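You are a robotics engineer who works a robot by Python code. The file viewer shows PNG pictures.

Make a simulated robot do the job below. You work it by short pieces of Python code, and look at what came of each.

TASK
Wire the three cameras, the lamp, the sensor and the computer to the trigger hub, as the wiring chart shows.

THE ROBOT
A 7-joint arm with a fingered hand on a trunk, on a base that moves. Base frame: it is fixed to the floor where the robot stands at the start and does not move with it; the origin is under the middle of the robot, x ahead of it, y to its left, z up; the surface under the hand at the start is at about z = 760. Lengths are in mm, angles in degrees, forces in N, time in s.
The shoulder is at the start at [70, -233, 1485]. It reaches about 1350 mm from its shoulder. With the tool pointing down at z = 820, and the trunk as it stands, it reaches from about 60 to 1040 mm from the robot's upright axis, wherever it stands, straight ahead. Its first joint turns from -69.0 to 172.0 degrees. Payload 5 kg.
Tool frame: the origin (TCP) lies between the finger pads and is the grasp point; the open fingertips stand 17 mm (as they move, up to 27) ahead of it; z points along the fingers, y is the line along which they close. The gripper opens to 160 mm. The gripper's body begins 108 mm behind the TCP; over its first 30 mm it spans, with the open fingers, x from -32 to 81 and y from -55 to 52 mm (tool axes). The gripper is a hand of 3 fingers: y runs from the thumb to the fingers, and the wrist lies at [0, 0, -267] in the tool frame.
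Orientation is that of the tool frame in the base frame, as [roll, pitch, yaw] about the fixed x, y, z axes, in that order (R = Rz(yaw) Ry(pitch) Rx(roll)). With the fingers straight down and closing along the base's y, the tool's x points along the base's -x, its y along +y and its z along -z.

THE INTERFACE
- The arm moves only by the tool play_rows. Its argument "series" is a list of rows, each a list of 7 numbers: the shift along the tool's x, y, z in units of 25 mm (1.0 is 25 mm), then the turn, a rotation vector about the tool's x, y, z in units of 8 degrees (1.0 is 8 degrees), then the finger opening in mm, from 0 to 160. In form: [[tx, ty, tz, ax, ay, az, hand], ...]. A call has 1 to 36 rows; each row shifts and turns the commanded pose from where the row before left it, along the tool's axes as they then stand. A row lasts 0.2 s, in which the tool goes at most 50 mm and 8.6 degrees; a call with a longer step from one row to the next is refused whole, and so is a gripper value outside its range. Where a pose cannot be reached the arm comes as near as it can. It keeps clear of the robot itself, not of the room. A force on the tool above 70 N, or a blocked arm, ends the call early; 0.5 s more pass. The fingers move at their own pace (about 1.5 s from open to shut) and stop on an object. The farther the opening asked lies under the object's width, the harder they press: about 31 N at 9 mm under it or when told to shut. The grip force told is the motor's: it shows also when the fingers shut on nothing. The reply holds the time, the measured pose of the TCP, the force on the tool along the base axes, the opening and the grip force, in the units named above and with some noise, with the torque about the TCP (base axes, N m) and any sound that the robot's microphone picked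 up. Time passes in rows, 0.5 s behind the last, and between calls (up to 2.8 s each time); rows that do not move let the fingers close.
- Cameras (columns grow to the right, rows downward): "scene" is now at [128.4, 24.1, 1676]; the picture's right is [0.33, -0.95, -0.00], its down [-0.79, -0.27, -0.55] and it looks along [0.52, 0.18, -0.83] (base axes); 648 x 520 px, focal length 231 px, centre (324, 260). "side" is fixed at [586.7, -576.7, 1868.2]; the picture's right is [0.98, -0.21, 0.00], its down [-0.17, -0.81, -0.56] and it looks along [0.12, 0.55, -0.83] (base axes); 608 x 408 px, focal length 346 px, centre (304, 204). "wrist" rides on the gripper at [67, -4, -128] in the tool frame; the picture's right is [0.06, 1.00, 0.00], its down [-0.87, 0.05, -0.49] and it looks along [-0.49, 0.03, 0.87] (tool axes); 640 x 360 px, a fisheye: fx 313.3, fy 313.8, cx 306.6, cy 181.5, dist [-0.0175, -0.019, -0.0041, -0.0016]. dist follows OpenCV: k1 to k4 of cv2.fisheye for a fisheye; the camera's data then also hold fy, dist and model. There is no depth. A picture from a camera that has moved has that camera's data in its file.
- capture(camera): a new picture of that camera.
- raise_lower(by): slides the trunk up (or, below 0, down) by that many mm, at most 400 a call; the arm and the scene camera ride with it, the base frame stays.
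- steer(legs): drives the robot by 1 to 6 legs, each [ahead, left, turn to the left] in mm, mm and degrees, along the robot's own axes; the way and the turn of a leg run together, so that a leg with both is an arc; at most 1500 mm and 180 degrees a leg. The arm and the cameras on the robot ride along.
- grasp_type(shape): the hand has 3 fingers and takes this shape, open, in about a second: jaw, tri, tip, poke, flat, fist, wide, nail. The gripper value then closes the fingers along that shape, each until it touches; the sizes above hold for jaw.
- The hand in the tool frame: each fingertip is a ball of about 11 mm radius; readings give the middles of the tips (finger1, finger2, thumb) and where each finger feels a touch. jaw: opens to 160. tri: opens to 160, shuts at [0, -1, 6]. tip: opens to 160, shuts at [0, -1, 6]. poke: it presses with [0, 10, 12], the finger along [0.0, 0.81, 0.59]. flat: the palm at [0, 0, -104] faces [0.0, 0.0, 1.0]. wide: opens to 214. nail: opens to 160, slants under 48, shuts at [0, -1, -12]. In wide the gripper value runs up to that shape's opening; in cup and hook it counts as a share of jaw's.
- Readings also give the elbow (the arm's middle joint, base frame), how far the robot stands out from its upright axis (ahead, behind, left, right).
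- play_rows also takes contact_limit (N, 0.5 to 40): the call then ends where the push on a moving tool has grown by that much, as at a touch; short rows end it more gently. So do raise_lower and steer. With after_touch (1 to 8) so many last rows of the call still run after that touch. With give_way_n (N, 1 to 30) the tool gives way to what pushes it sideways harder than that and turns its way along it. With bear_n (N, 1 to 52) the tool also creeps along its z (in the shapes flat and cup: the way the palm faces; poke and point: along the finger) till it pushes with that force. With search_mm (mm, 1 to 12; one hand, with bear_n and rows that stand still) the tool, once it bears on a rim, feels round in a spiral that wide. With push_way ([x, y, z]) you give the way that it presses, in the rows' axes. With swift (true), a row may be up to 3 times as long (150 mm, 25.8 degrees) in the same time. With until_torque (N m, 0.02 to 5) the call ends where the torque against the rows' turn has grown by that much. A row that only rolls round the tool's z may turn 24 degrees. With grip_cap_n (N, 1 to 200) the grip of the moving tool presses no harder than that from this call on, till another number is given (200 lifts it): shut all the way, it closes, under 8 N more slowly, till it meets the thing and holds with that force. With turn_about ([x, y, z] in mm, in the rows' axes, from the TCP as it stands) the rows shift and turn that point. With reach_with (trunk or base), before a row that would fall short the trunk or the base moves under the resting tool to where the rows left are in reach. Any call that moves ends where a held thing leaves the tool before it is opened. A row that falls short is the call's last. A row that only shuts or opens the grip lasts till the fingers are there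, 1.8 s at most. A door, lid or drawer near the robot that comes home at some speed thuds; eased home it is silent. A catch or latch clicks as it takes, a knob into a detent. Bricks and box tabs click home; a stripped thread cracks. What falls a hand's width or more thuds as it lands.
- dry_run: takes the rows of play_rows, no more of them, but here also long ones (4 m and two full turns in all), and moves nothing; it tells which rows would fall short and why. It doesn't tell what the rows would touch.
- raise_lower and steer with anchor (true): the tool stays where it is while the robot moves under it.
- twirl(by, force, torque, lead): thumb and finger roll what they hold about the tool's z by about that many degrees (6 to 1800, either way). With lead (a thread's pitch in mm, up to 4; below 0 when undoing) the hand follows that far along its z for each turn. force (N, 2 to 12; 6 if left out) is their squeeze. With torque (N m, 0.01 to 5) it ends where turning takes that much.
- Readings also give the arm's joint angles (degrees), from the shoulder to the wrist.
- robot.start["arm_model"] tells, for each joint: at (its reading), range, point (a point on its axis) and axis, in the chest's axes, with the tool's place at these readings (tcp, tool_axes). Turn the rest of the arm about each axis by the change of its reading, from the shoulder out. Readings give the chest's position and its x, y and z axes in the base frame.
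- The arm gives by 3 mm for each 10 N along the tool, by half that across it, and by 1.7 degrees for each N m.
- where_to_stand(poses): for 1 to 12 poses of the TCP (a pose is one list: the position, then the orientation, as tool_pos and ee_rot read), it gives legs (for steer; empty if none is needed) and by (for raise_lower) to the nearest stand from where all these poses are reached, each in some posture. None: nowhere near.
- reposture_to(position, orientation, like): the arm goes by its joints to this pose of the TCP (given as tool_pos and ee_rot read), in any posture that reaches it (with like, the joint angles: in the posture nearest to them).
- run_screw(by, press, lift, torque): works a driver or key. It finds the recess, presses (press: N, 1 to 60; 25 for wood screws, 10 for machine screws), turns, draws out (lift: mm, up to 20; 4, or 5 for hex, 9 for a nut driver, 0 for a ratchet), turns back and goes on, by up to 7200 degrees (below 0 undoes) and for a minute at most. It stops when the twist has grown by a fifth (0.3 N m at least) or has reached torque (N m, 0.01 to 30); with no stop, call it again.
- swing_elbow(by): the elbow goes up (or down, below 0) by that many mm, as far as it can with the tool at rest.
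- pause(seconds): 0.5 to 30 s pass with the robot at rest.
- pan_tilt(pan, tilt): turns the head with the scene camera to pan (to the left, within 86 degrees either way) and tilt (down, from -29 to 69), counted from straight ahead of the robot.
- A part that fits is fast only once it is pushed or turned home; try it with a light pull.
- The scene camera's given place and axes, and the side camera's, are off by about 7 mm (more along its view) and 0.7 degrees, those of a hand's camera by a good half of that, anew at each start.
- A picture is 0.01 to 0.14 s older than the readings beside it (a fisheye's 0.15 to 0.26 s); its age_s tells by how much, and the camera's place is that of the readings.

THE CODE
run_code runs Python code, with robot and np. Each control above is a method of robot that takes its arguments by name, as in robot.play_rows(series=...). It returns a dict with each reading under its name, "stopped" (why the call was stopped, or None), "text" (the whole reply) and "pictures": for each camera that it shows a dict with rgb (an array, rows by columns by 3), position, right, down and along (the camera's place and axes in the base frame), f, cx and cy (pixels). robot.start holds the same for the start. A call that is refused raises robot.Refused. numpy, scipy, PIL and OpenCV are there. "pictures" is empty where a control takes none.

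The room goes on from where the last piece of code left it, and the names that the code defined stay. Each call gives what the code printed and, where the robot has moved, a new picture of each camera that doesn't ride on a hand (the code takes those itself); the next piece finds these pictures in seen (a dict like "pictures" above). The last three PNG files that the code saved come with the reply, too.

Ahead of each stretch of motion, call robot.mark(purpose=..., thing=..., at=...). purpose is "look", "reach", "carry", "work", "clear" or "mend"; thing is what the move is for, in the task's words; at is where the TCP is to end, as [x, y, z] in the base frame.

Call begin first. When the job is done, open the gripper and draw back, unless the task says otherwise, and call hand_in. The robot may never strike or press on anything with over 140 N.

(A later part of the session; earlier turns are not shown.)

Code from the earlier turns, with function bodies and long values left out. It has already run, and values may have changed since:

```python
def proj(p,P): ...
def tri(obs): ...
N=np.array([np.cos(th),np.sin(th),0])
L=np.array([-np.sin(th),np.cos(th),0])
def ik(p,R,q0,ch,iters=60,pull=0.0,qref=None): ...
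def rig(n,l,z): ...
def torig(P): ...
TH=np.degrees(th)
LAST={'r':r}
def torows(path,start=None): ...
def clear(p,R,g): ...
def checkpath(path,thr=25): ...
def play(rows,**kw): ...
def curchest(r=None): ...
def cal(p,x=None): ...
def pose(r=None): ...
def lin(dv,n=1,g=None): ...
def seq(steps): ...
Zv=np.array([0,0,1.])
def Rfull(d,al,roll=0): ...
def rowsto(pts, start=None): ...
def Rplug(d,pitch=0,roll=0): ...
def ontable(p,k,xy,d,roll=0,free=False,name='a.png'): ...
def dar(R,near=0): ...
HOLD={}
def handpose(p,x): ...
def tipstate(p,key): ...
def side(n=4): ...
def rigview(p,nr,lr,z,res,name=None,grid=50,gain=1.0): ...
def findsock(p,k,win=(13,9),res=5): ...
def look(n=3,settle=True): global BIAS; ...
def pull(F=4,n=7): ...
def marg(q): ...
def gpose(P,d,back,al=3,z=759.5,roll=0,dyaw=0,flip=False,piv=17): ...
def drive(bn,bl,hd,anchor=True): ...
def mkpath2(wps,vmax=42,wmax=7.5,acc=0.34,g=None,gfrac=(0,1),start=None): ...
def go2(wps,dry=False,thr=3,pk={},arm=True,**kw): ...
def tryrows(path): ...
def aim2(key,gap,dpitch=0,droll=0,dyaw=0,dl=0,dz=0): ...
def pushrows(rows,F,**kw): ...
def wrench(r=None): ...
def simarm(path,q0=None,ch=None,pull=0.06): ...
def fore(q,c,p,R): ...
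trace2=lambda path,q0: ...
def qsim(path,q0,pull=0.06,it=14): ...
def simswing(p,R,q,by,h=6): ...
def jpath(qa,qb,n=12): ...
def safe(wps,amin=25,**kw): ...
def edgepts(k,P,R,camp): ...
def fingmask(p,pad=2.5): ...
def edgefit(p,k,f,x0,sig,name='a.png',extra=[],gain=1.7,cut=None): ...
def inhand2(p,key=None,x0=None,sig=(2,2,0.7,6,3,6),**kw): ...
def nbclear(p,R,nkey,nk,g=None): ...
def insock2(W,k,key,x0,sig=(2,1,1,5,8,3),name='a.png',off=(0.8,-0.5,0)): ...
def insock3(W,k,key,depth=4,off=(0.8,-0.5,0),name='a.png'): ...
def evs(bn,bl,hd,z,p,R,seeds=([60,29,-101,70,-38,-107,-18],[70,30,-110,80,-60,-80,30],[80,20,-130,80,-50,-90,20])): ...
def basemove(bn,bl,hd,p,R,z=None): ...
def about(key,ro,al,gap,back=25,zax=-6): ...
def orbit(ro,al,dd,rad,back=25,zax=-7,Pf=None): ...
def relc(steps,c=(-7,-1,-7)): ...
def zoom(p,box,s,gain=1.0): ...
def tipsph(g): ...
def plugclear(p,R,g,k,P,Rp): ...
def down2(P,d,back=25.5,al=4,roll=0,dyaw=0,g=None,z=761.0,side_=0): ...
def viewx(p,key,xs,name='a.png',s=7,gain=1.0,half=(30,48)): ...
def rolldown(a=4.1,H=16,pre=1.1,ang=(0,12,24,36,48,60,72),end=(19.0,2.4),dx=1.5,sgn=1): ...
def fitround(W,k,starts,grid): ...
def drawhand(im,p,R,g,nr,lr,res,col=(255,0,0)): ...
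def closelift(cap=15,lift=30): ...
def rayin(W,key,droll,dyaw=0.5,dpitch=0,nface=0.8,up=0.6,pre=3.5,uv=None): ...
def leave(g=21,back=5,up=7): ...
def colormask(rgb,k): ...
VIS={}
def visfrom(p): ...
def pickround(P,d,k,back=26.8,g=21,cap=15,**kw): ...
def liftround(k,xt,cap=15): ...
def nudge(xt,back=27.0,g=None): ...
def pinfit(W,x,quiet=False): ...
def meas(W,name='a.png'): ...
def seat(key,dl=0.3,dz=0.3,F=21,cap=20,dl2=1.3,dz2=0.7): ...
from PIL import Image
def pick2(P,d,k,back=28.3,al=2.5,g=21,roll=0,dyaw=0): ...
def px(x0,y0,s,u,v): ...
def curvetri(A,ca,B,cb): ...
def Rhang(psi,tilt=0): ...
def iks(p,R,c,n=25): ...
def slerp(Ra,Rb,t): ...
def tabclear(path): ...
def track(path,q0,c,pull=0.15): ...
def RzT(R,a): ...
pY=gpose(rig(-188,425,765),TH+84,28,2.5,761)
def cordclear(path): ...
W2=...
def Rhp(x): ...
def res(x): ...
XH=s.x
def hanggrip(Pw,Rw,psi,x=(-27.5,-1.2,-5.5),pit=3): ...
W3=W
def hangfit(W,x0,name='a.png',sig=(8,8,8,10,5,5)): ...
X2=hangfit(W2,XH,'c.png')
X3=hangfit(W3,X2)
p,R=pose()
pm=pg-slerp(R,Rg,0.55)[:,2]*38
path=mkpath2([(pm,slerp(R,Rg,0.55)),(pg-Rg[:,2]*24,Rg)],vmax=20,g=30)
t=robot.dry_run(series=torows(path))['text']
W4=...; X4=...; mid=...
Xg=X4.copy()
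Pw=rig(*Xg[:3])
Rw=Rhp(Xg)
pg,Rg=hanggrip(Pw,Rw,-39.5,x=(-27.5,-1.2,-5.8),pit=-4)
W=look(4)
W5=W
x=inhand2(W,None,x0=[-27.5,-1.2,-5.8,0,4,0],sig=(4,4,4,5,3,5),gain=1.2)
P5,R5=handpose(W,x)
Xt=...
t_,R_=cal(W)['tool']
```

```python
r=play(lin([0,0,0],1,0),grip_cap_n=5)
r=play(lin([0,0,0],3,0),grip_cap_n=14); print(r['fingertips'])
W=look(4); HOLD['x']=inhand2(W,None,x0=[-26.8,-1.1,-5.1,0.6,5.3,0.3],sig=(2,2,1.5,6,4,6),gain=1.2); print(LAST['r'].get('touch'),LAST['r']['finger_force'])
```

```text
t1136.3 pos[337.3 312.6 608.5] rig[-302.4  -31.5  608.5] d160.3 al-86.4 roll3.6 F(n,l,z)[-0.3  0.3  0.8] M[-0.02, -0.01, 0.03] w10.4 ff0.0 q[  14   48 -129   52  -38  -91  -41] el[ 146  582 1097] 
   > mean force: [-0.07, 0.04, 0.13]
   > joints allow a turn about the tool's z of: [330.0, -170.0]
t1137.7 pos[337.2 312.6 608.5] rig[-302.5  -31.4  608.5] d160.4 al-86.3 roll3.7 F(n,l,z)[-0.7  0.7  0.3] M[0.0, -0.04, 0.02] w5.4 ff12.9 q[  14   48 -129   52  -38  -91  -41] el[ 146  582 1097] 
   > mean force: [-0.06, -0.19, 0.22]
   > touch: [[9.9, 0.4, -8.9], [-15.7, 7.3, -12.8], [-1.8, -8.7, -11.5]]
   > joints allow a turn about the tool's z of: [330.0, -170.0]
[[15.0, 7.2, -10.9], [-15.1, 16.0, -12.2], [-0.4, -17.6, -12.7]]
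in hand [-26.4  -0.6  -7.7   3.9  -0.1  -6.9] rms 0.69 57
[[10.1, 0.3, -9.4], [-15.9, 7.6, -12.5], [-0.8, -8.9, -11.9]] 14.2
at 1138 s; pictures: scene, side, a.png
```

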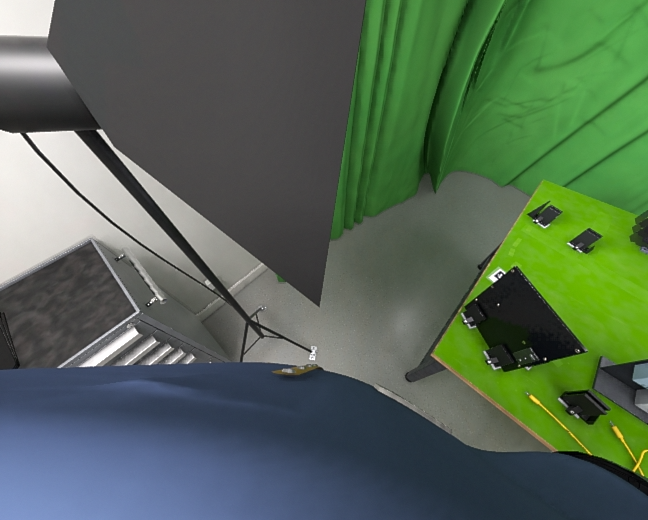

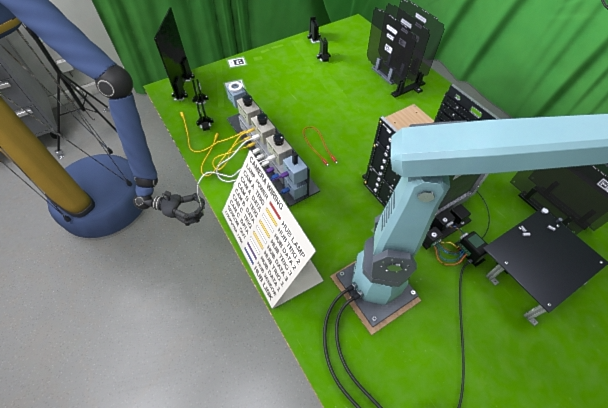

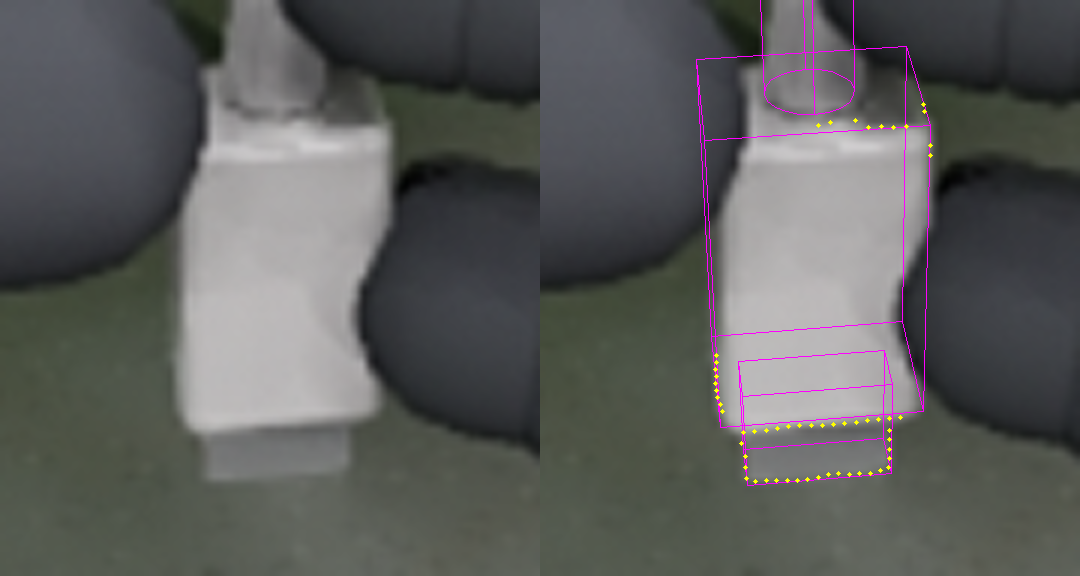

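```python
x=inhand2(W,None,x0=[-27,-0.6,-6.5,3.5,4,-4],sig=(2,2,1.0,6,2.5,6),gain=1.2); HOLD['x']=x
pAD=aim2('AD',18,droll=-2,dz=3,dl=4); print(dar(pAD[1],20))
wl=[(rig(-368,-22,650),Rfull(TH+120,-68,0)),(rig(-392,-5,770),Rfull(TH+92,-35,0)),(rig(-345,55,880),Rfull(TH+65,-8,0)),(rig(-205,125,925),Rfull(TH+30,4,0)),(rig(-105,103,914),Rfull(TH+4,4,0)),pAD]
path=mkpath2(wl,vmax=25,wmax=6,acc=0.2); print(len(path),tabclear(path).min(),checkpath(path,40),simarm(path)); print(tryrows(path))
```

```text
in hand [-27.6  -0.5  -6.5   3.1   3.8  -7.7] rms 0.22 62
(np.float64(16.909601736839676), np.float64(3.4873211830361885), np.float64(5.854558161914393))
36 47.0 {'rig': (26, 35), 'lens': (37, 35)} ('lens', 162, 0.0, array([ 47.,  99., -87.,  83., -46.,  14.,  17.]), array([-423.,   85., 1514.]))
every row is in reach
at 1138 s; pictures: scene, side, a.png
```

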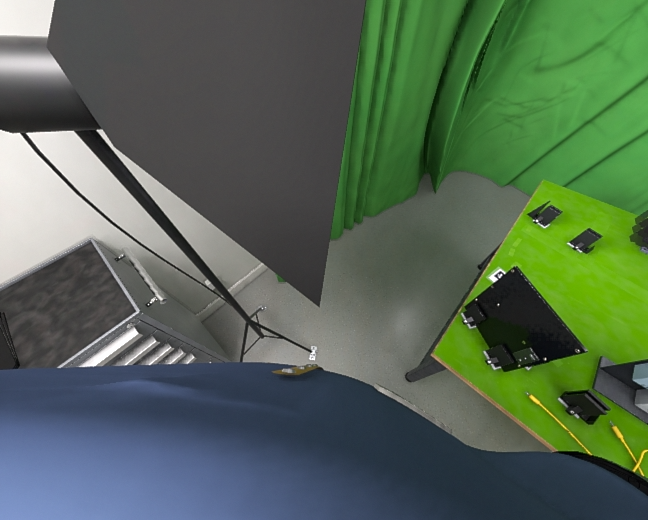

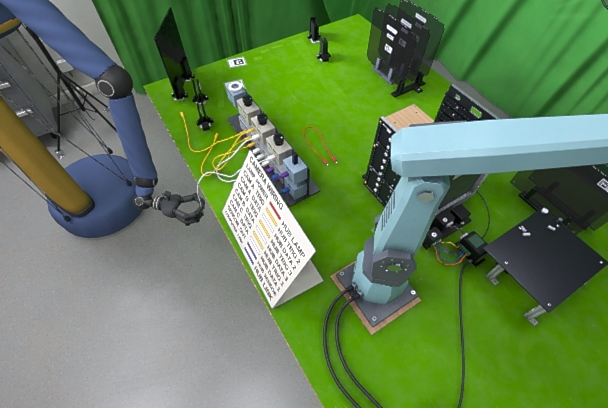

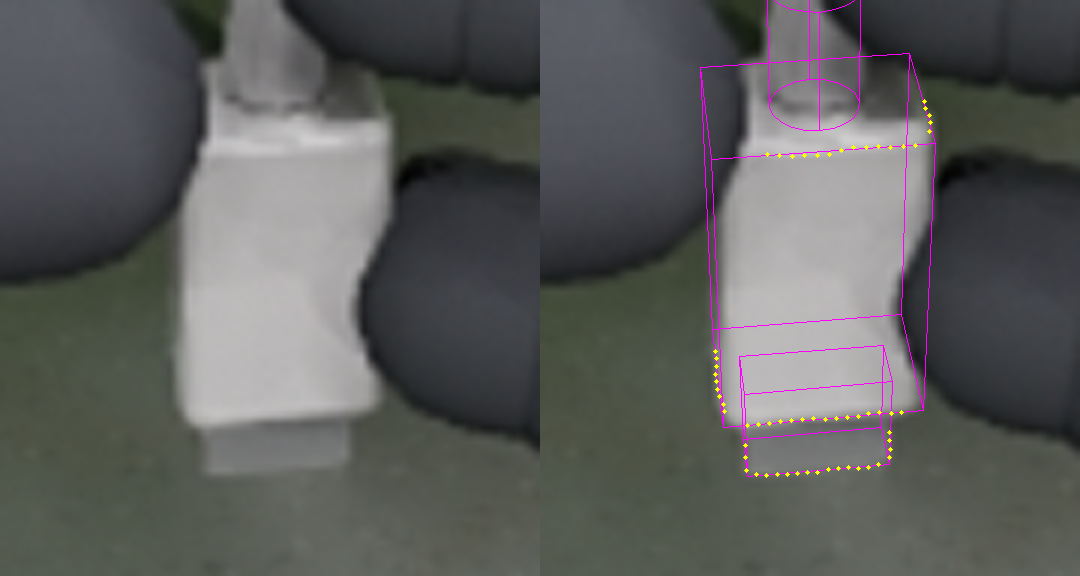

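```python
robot.mark(purpose='carry',thing='white data plug to camera A DATA',at=[float(v) for v in aim2('AD',0,droll=-2)[0]])
wl=[(rig(-368,-22,650),Rfull(TH+120,-68,0)),(rig(-392,-5,770),Rfull(TH+92,-35,0)),(rig(-345,55,880),Rfull(TH+65,-8,0)),(rig(-215,120,922),Rfull(TH+30,4,0)),(rig(-118,104,914),Rfull(TH+3,4,3))]
r=safe(wl,vmax=25,wmax=6,acc=0.2)
W=look(4); x=inhand2(W,'AD',sig=(2,2,1.0,6,2.5,6),gain=1.2)
Image.fromarray(np.clip(W['rgb']*1.2,0,255).astype('uint8')).resize((1280,720)).save('b.png')
S=side(4); Image.fromarray(np.clip(S['rgb'],0,255).astype('uint8')[85:215,170:300]).resize((1040,1040),Image.BICUBIC).save('c.png')
```

```text
arm ('lens', 207, 0.0, array([ 47., 105., -90.,  94., -43.,   9.,  15.]), array([-466.,   74., 1553.]))
t1145.5 pos[463.  501.3 916.9] rig[-119.6  102.8  916.9] d23.4 al4.1 roll2.9 F(n,l,z)[ 0.  -0.8  0.1] M[0.02, 0.05, 0.0] w4.1 ff14.5 q[  62  106 -100   94  -48    6   11] el[ 122  349 1536] 
   > touch: [[10.0, 1.0, -7.5], [-14.7, 8.4, -11.8], [-1.3, -9.0, -12.0]]
   > joints allow a turn about the tool's z of: [170.0, -190.0]
in hand [-27.1  -1.   -6.7   2.6   0.9  -7.4] rms 0.49 60
at 1146 s; pictures: scene, side, a.png, b.png, c.png
```

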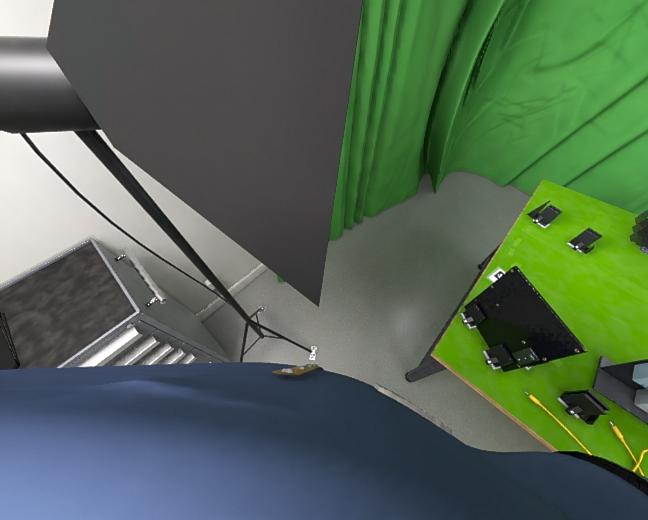

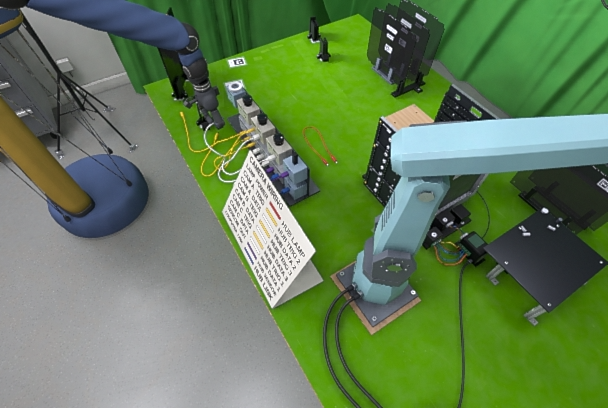

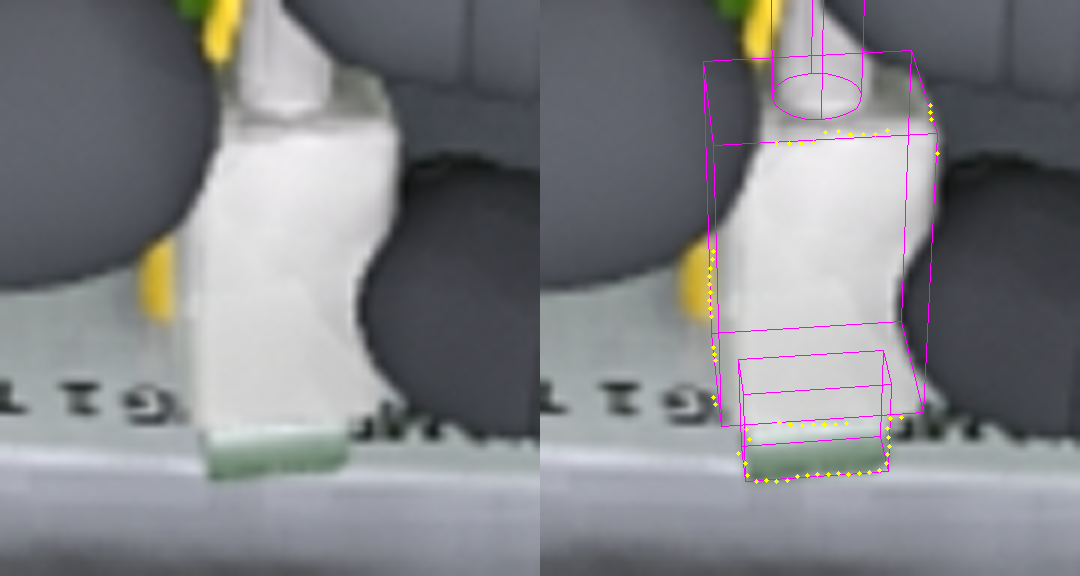

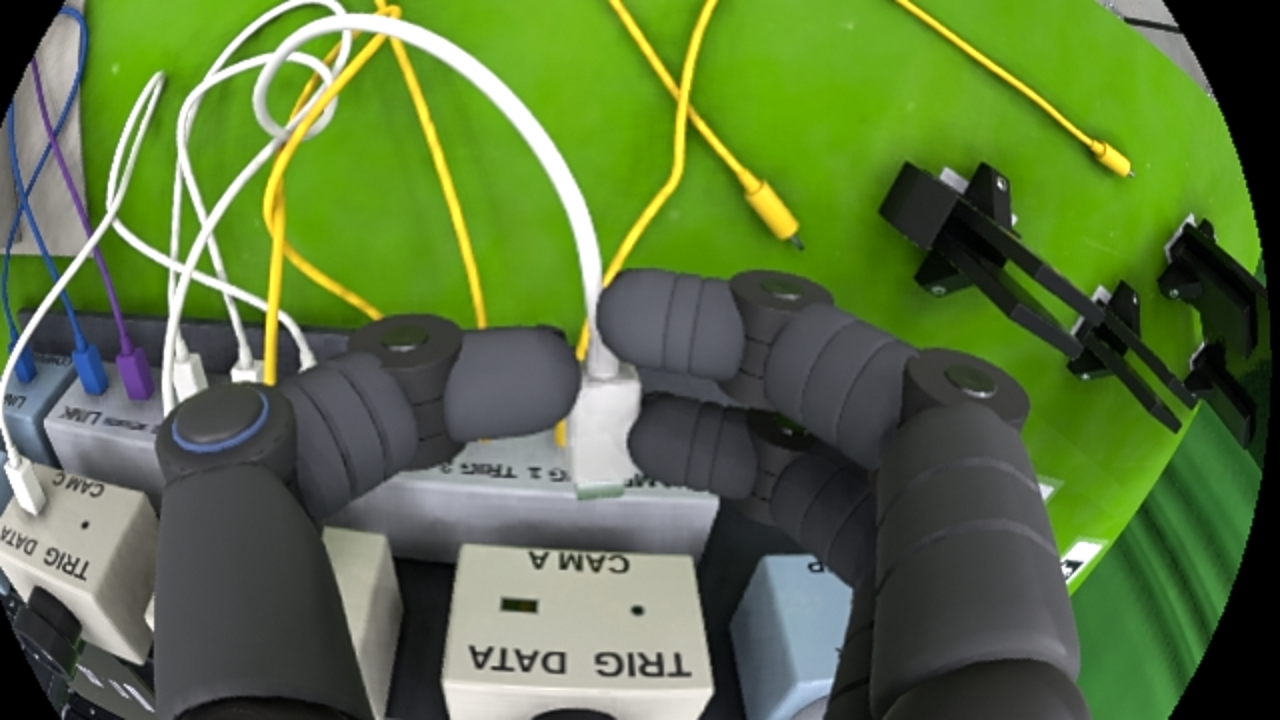

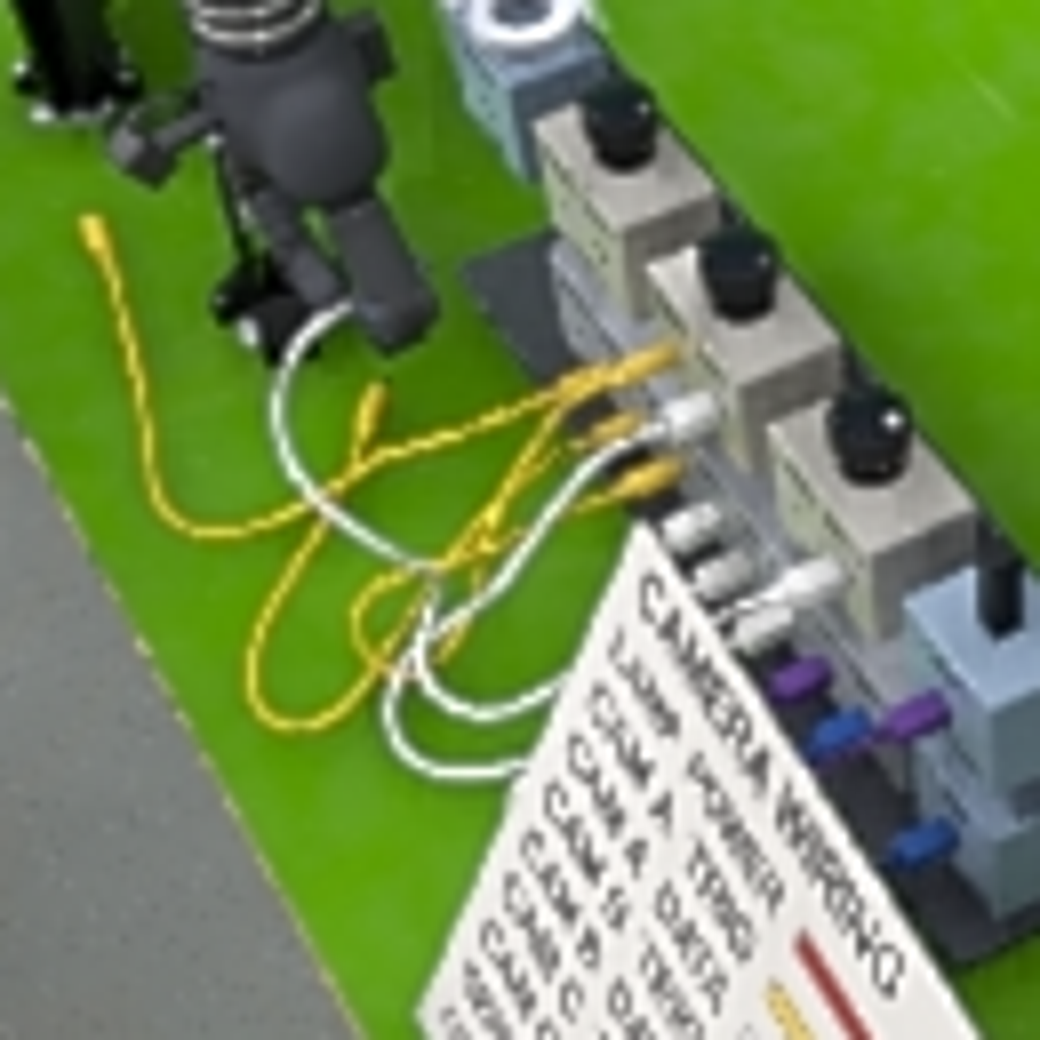

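```python
HOLD['x']=np.array([-27.4,-0.9,-6.6,2.8,2.4,-7.5])
pf,Rf=aim2('AD',-10.5,droll=-1.5,dz=1)
print(dar(Rf,20),'BT plug',plugclear(pf,Rf,16,'yellow',rig(0,2.5,905),Rplug(TH)),clear(pf,Rf,16)['rig'],clear(pf,Rf,16)['lens'],findsock(W,'AD',win=(12,8)))
pa,Ra=aim2('AD',12,droll=-1.5,dz=2,dyaw=0.5)
r=go2([(pa,Ra)],vmax=16,thr=0)
W=look(4); T=tipstate(W,'AD'); print(findsock(W,'AD',win=(11,7))); x=inhand2(W,'AD',sig=(2,2,1.0,6,2.5,6),gain=1.2,name='c.png'); viewx(W,'AD',[HOLD['x']],half=(36,60),s=7,gain=1.1)
```

```text
(np.float64(17.217776592937554), np.float64(2.103159598832317), np.float64(6.110026861459128)) BT plug 13.1 -2.9153958093857035 7.405653262753116 (array([259.14700148, 302.23792221]), (0.61, -0.04), (13.4, 5.6))
near: {'rig': (20, 6)}
t1148.1 pos[533.8 510.9 899.1] rig[-49.8  87.6 899.1] d17.6 al2.1 roll6.3 F(n,l,z)[-0.6  0.3 -0.1] M[-0.03, 0.0, -0.02] w4.1 ff14.4 q[ 62  98 -98  81 -51  14  13] el[ 177  388 1500] 
   > touch: [[9.9, 1.6, -8.5], [-14.0, 8.1, -12.1], [-1.5, -9.1, -12.1]]
   > joints allow a turn about the tool's z of: [160.0, -180.0]
tip n -12.9 dl -0.5 dz 2.1  yaw/pitch/roll [ 0.4 -0.2 -1.4]
(array([298.81426643, 260.2003429 ]), (-0.55, 0.02), (13.6, 5.8))
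in hand [-26.6  -0.8  -7.6   2.7   1.2  -7.5] rms 0.45 60
at 1149 s; pictures: scene, side, c.png, a.png
```

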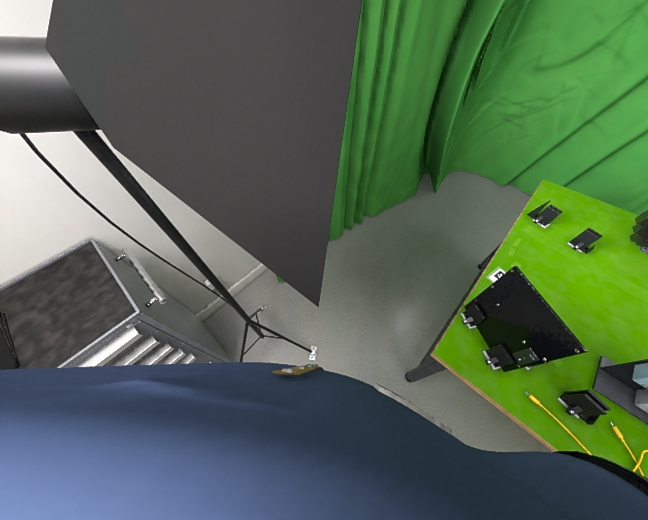

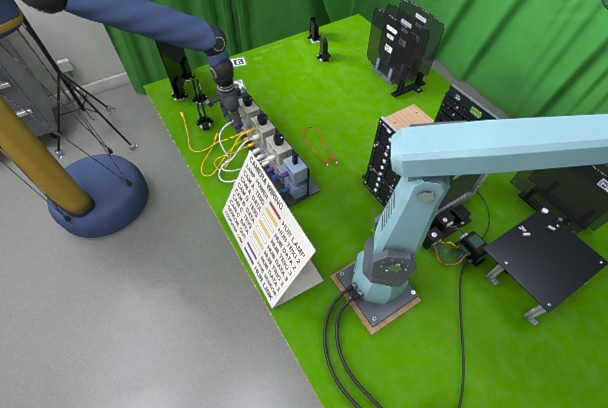

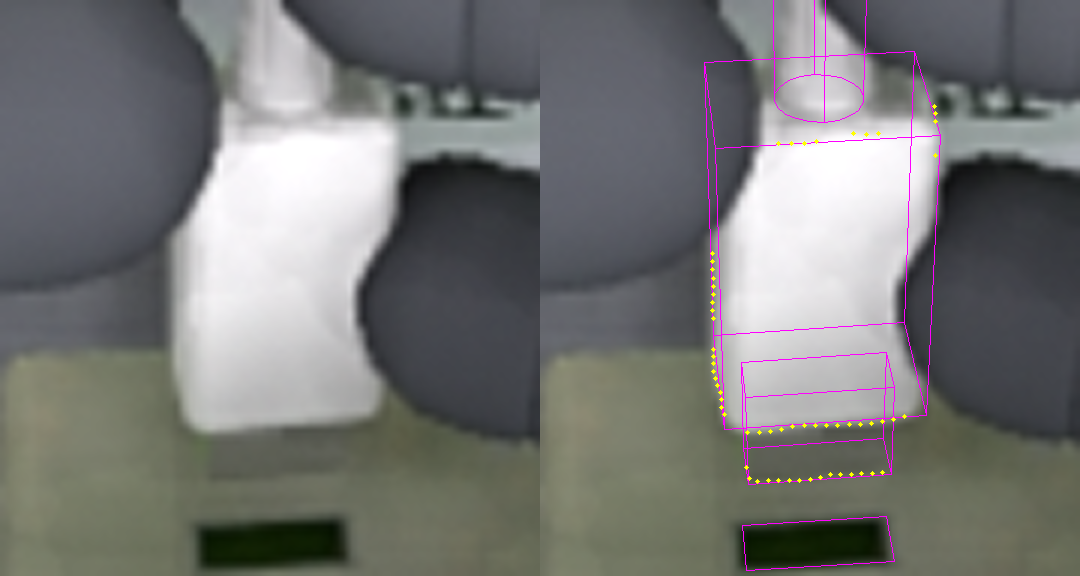

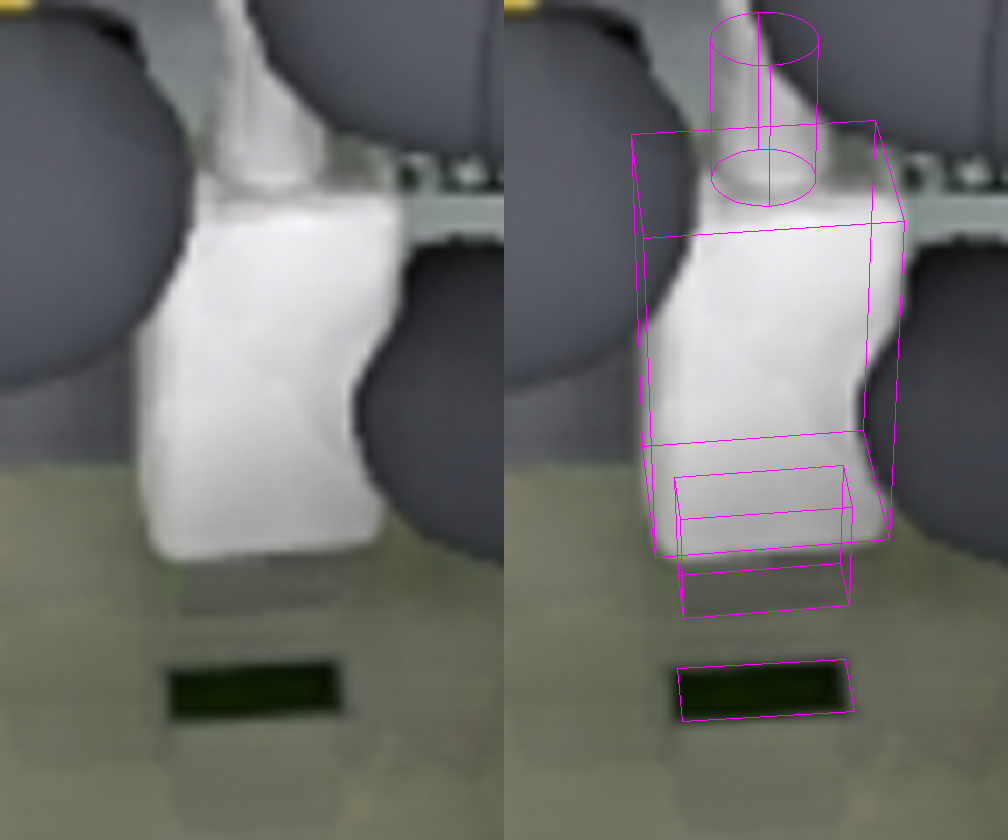

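```python
HOLD['x']=np.array([-27.2,-0.9,-6.8,2.8,2.2,-7.5])
robot.mark(purpose='work',thing='white data plug into camera A DATA',at=[float(v) for v in pf])
r=rayin(W,'AD',-1.3,dyaw=0.6,nface=0.6,up=0.5,uv=findsock(W,'AD',win=(11,7))[0]); wrench()
W=look(4,settle=False); T=tipstate(W,'AD'); viewx(W,'AD',[HOLD['x']],half=(36,60),s=7,gain=1.3)
```

```text
socket [ 0.6  -0.5  -0.04]
t1150.3 pos[547.  512.7 898.6] rig[-36.7  84.7 898.6] d17.9 al2.0 roll6.5 F(n,l,z)[0.3 0.1 0.5] M[-0.01, 0.02, 0.02] w4.1 ff14.2 q[ 62  97 -98  80 -52  15  12] el[ 182  395 1499] 
   > touch: [[9.7, 0.9, -8.2], [-15.2, 8.4, -12.5], [-1.0, -8.1, -12.2]]
   > joints allow a turn about the tool's z of: [160.0, -180.0]
t1151.3 pos[548.1 514.2 895.9] rig[-35.2  85.8 895.9] d17.9 al2.0 roll6.5 F(n,l,z)[-0.7  0.5 -0.7] M[0.0, 0.02, -0.03] w4.0 ff13.9 q[ 62  97 -98  79 -52  15  12] el[ 185  395 1496] STOP:stopped in row 2: the force on the tool changed by as much as was asked; the commanded pose now lies on the row's line, as far along as the tool got
   > touch: [[10.1, 0.3, -7.4], [-15.0, 8.3, -11.8], [-0.7, -9.4, -11.0]]
   > joints allow a turn about the tool's z of: [160.0, -180.0]
   > stopped in row 2: the force on the tool changed by as much as was asked; the commanded pose now lies on the row's line, as far along as the tool got
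F nlz [-0.7  0.5 -0.7] M nlz [ 0.01  0.02 -0.03]
tip n 1.7 dl -0.0 dz -0.7  yaw/pitch/roll [ 0.6 -0.1 -1.2]
at 1151 s; pictures: scene, side, a.png
```

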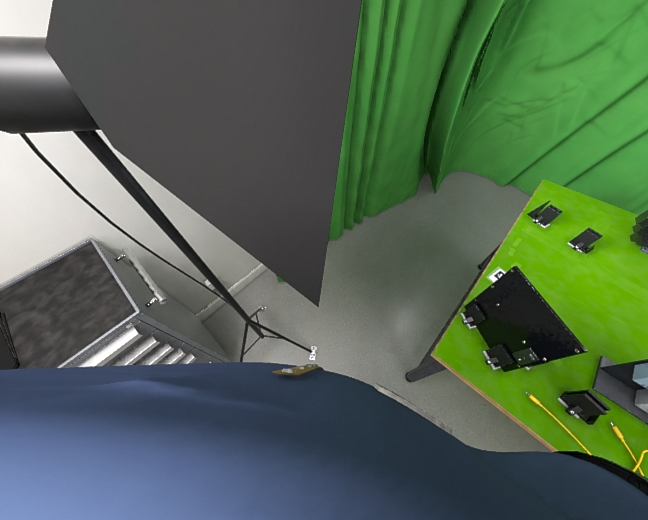

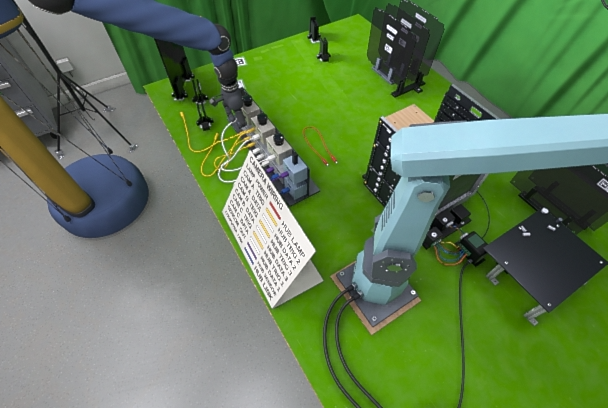

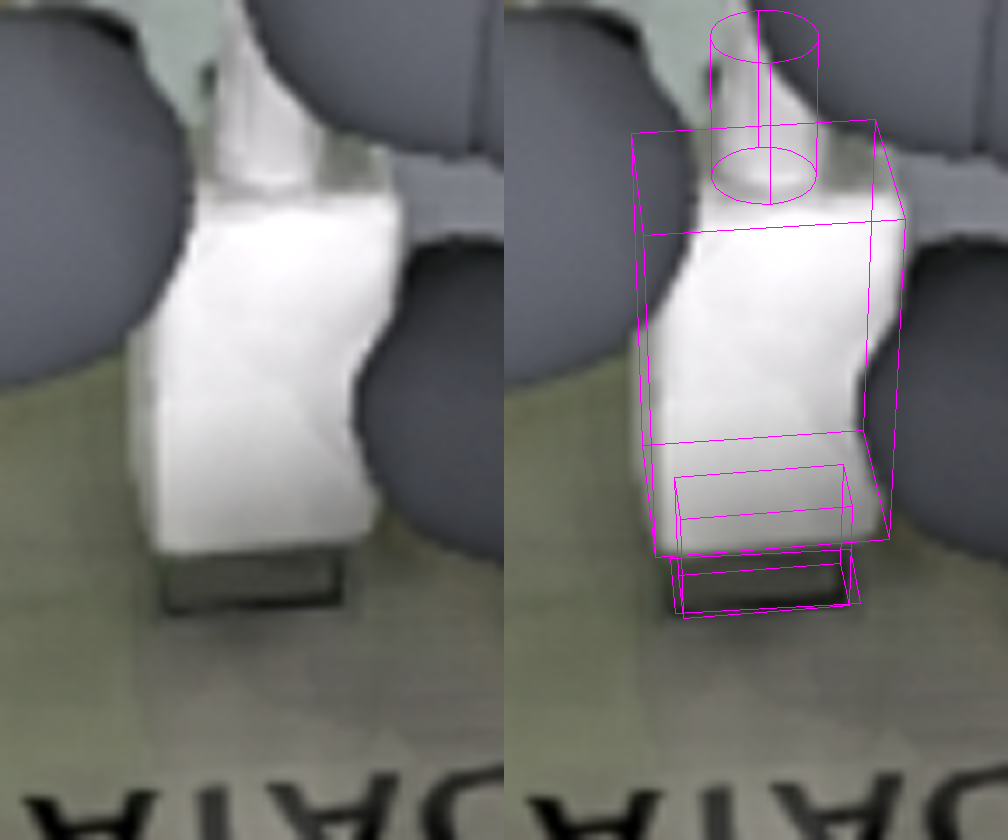

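```python
r=pushrows(seq([(Zv*0.6,1,None),(0*Zv,6,None)]),8); wrench()
W=look(3,settle=False); T=tipstate(W,'AD'); viewx(W,'AD',[HOLD['x']],half=(36,60),s=7,gain=1.3)
```

```text
t1153.1 pos[550.8 516.  895.9] rig[-32.   86.5 895.9] d17.9 al1.9 roll6.5 F(n,l,z)[-9.3  1.   0.2] M[0.02, -0.08, 0.01] w4.0 ff13.6 q[ 62  96 -97  78 -52  15  12] el[ 188  394 1494] 
   > mean force: [-6.45, -1.45, -0.25]
   > touch: [[9.5, 0.8, -7.9], [-15.2, 7.5, -10.4], [-0.6, -8.6, -12.3]]
   > joints allow a turn about the tool's z of: [160.0, -180.0]
F nlz [-6.6  0.8 -0.2] M nlz [-0.01 -0.08  0.01]
tip n 2.7 dl -0.6 dz 0.3  yaw/pitch/roll [ 0.7 -0.2 -1.3]
at 1153 s; pictures: scene, side, a.png
```

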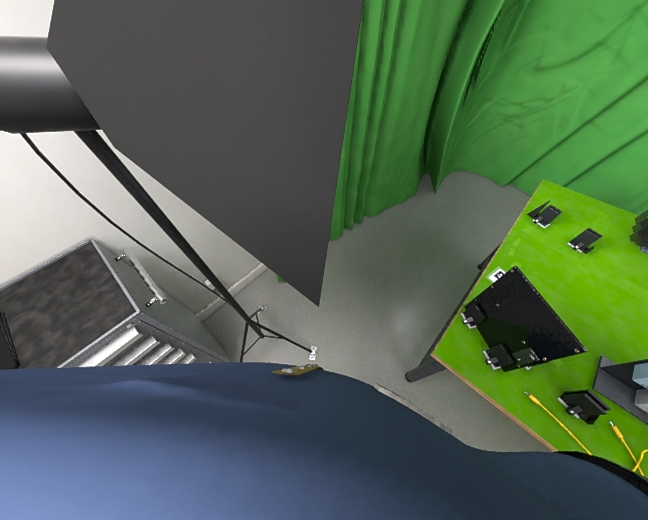

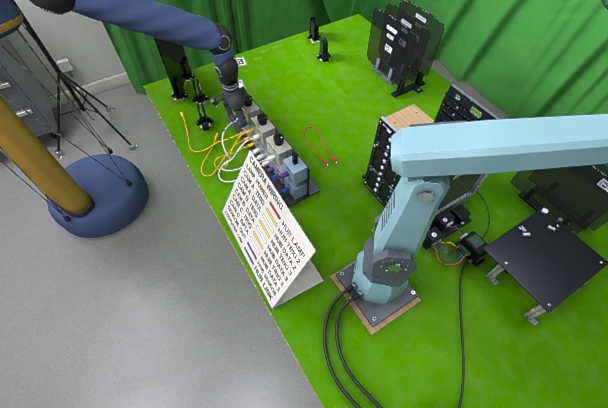

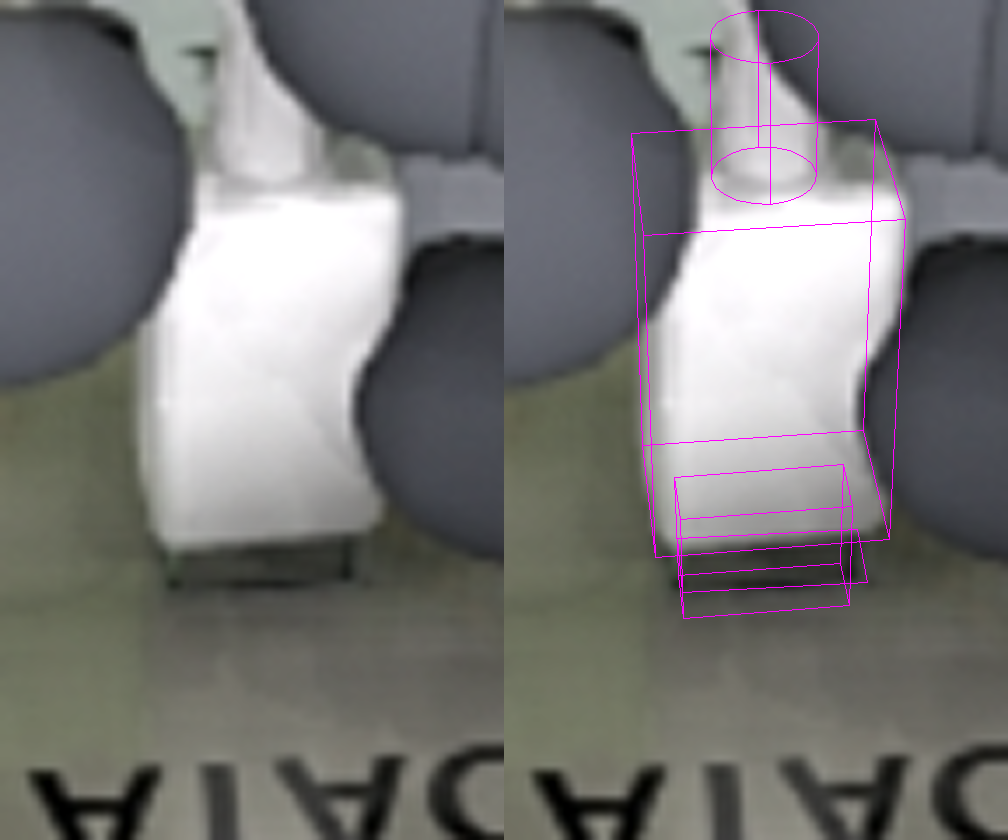

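```python
r=pushrows(seq([(L*1.0+Zv*0.4,3,None),(0*Zv,8,None)]),19,grip_cap_n=22); wrench()
W=look(3,settle=False); T=tipstate(W,'AD'); viewx(W,'AD',[HOLD['x']],half=(36,60),s=7,gain=1.3)
```

```text
t1155.6 pos[556.9 517.1 899. ] rig[-26.   85.4 899. ] d17.9 al1.9 roll6.5 F(n,l,z)[-15.4   0.7   0.6] M[0.09, -0.13, 0.07] w3.8 ff22.2 q[ 62  96 -97  77 -53  15  12] el[ 193  401 1490] 
   > mean force: [-14.06, -3.65, 0.06]
   > touch: [[10.2, 1.4, -9.2], [-14.8, 8.2, -10.8], [-0.2, -8.5, -11.0]]
   > joints allow a turn about the tool's z of: [160.0, -180.0]
   > heard: snap
F nlz [-14.5   1.4   0.1] M nlz [ 0.04 -0.15  0.07]
tip n 9.7 dl 0.9 dz 1.5  yaw/pitch/roll [ 0.6 -0.1 -1.2]
at 1156 s; pictures: scene, side, a.png
```

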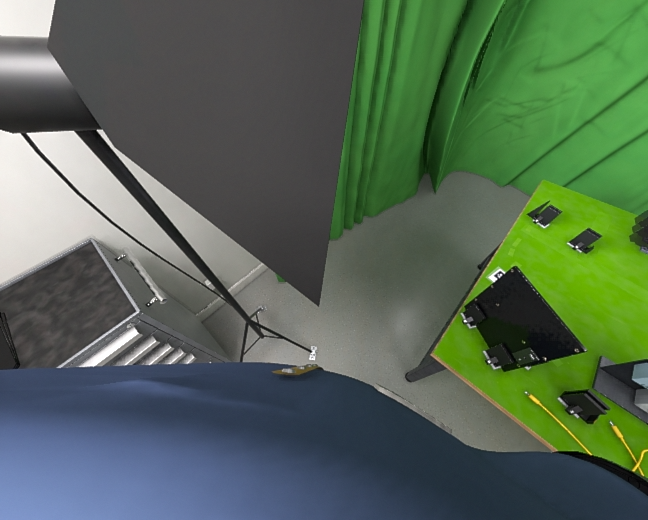

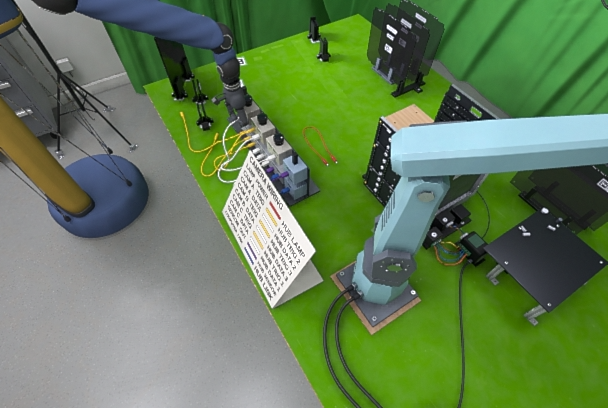

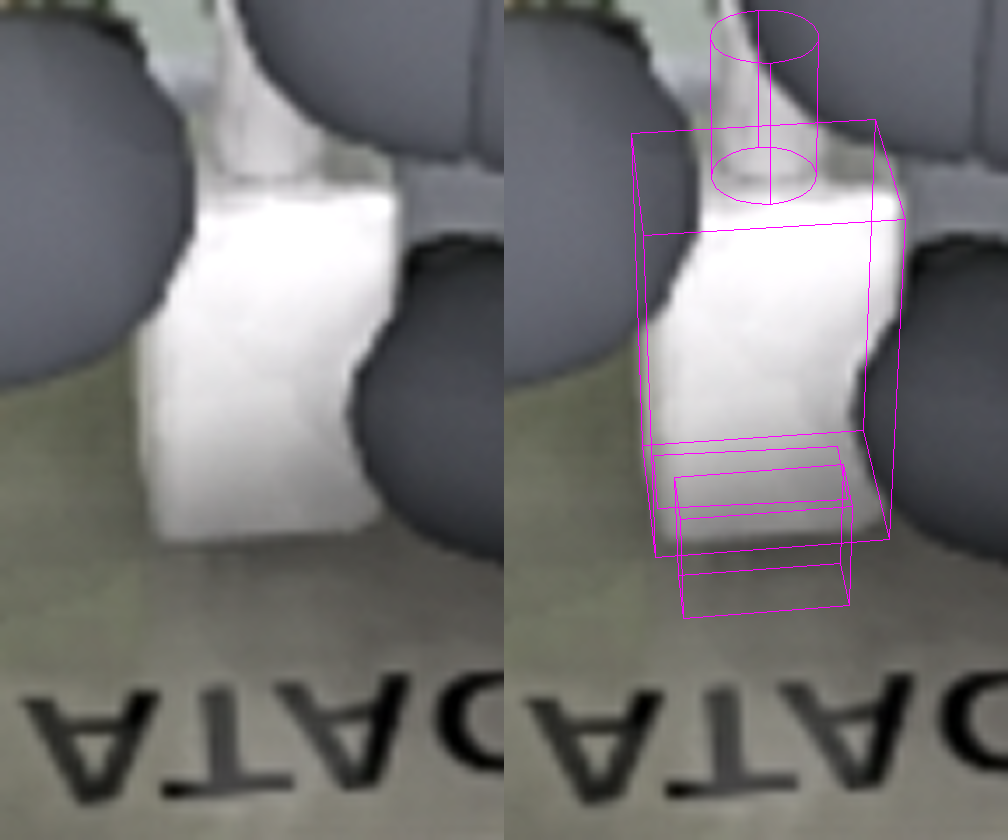

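```python
r=pull(3.4,9); f,m=wrench()
W=look(3,settle=False); T=tipstate(W,'AD')
if T[0]>6.0 and f[0]>1.5:
    p,R=pose(); robot.mark(purpose='clear',thing='white data plug in camera A DATA',at=[float(v) for v in p-N*6-R[:,2]*14]); r=leave(g=25,back=6,up=14)
W=look(3,settle=False); viewx(W,'AD',[HOLD['x']],half=(40,70),s=5,gain=1.3,name='c.png')
S=side(8); rigview(S,(-330,30),(-100,560),765,1.8,'a.png')
HOLD.update(k='yellow',x=np.array([-28,-1.0,-3.3,3,3.6,0])); pCT=aim2('CT',-13,droll=-8)
for ro in (0,):
  for nm,P_ in (('pick',pY),('CT',pCT)):
    q_,e,_=ik(*P_,np.array(LAST['r']['joint angles'],float),curchest(),80,0.2); print(nm,round(e),q_.round(),simarm([P_],q_,None,0))
```

```text
t1157.6 pos[551.4 519.1 898.6] rig[-30.5  89.2 898.6] d18.0 al2.0 roll6.5 F(n,l,z)[ 2.7  0.3 -2.3] M[-0.03, 0.09, -0.01] w3.0 ff22.1 q[ 61  96 -97  78 -52  15  12] el[ 189  397 1495] 
   > mean force: [3.23, 0.65, -0.72]
   > touch: [[8.8, 0.5, -7.9], [-15.7, 6.9, -10.3], [-2.0, -10.0, -10.4]]
   > joints allow a turn about the tool's z of: [160.0, -180.0]
F nlz [ 3.3 -0.5 -0.7] M nlz [ 0.    0.09 -0.01]
tip n 8.5 dl 1.6 dz 1.4  yaw/pitch/roll [ 0.7 -0.2 -1.1]
t1159.3 pos[549.1 515.3 911.4] rig[-33.9  86.4 911.4] d17.7 al2.1 roll6.3 F(n,l,z)[-0.3 -0.4 -0.2] M[-0.04, -0.03, -0.03] w25.3 ff0.0 q[ 62  98 -96  80 -53  15  12] el[ 182  389 1500] 
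   > joints allow a turn about the tool's z of: [160.0, -180.0]
pick 0 [ 40.  86. -90. 111. -41. -17. -44.] ('plate', 87, 0.0, array([ 40.,  86., -90., 111., -41., -17., -44.]), array([-349.,  122., 1423.]))
CT 0 [ 46.  92. -89.  57. -49.  15.   1.] ('chart', 147, 0.0, array([ 46.,  92., -89.,  57., -49.,  15.,   1.]), array([-381.,  102., 1471.]))
at 1159 s; pictures: scene, side, c.png, a.png
```

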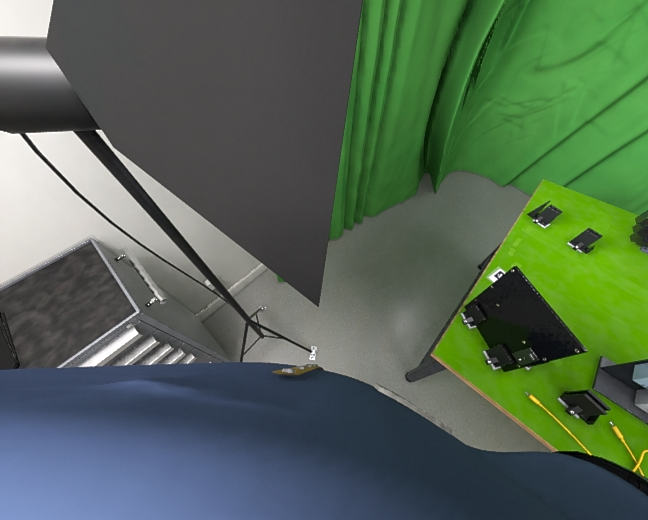

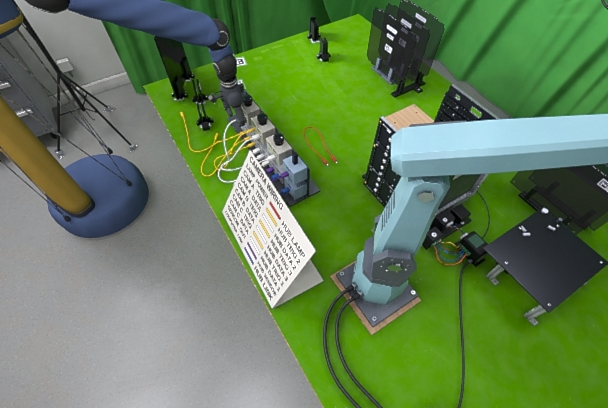

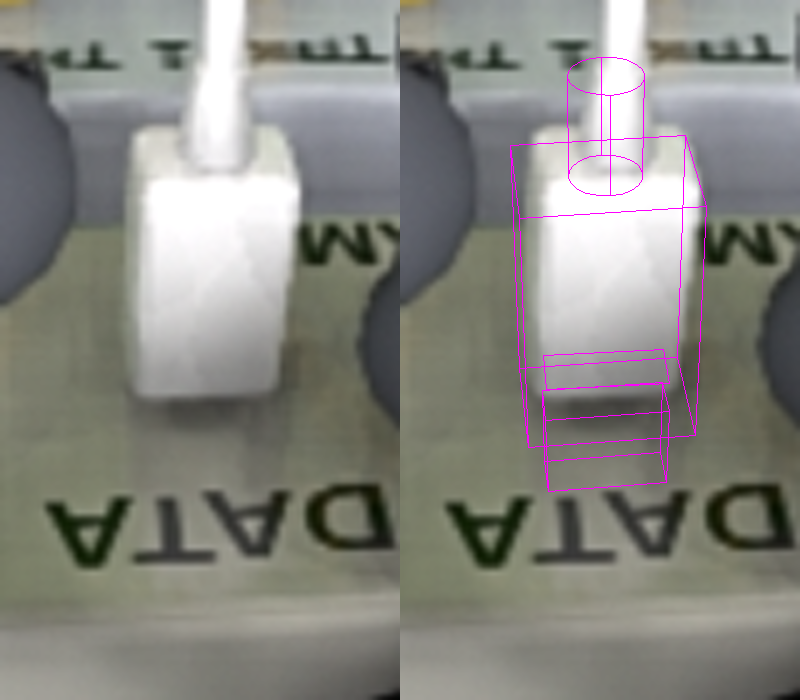

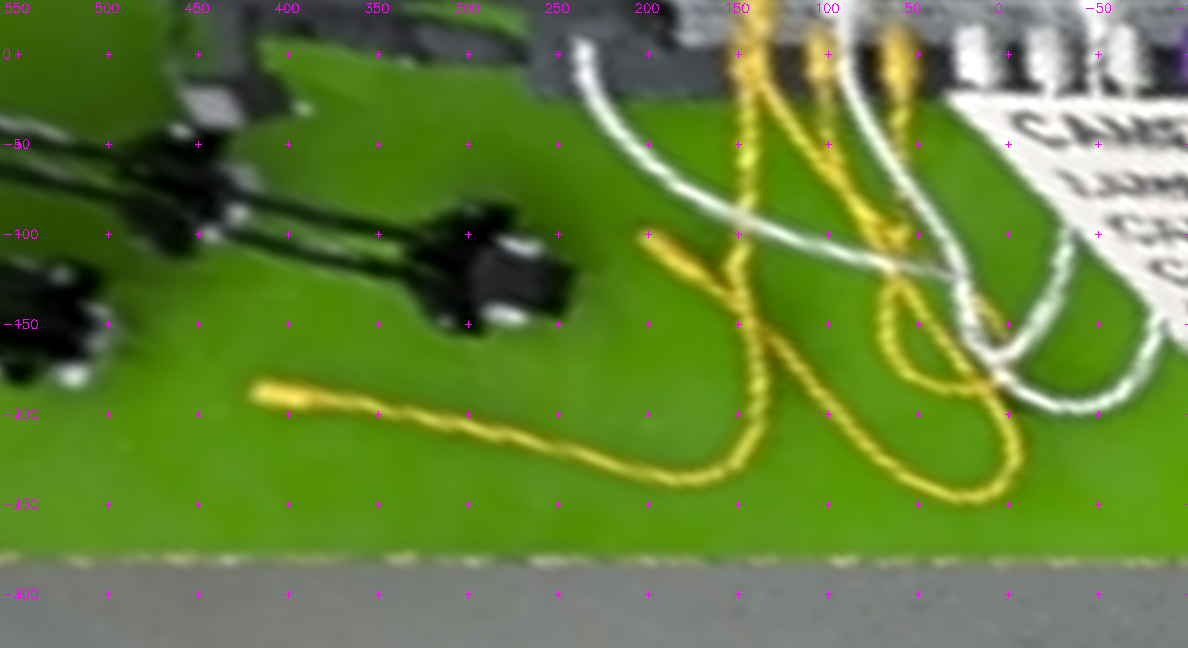

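```python
Py=rig(-187,414,765.5); dy=TH+84
pg,Rg=gpose(Py,dy,28,2.5,761,roll=-2,dyaw=-2)
robot.mark(purpose='reach',thing='free plug of the TRIG 1 cable',at=[float(v) for v in pg])
print({k:round(float(v)) for k,v in clear(pg,Rg,21).items() if v<60})
w=[(rig(-70,105,955),Rfull(TH+3,3,4)),(rig(-185,260,975),Rfull(TH+48,3,0)),(rig(-212,372,900),Rfull(TH+78,3,-2)),(pg+Zv*45-N*8,Rg)]
r=safe(w,g=21,vmax=38,thr=8)
W=look(4); VIS['m']=None
Py,dy=ontable(W,'yellow',(Py-Rplug(dy)[:,0]*14)[:2],dy,name='a.png'); print(torig(Py),dy-TH)
Image.fromarray(np.clip(W['rgb']*1.2,0,255).astype('uint8')).resize((1280,720)).save('b.png')
```

```text
{'clamp1': 9, 'clamp2': 36, 'clamp1b': 34, 'clamp1c': 52}
arm ('plate', 97, 0.0, array([ 42.,  91., -90., 116., -41., -19., -41.]), array([-375.,  105., 1459.]))
near: {'rig': (14, 0), 'lens': (23, 0), 'clamp1': (19, 15)}
t1163.1 pos[289.6 737.9 808.2] rig[-201.5  384.5  808.2] d102.3 al2.6 roll-1.9 F(n,l,z)[-0.1  0.9  0.2] M[-0.03, 0.04, -0.01] w22.2 ff0.1 q[ 49  92 -98 117 -41 -19 -42] el[ 218  422 1474] 
   > joints allow a turn about the tool's z of: [210.0, -130.0]
yellow mid [295.5 756.2 103.3] front [292.3 769.7 765.5] rms 0.109
[-188.00140179  413.39121448  765.5       ] 83.23172448483668
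at 1164 s; pictures: scene, side, a.png, b.png
```

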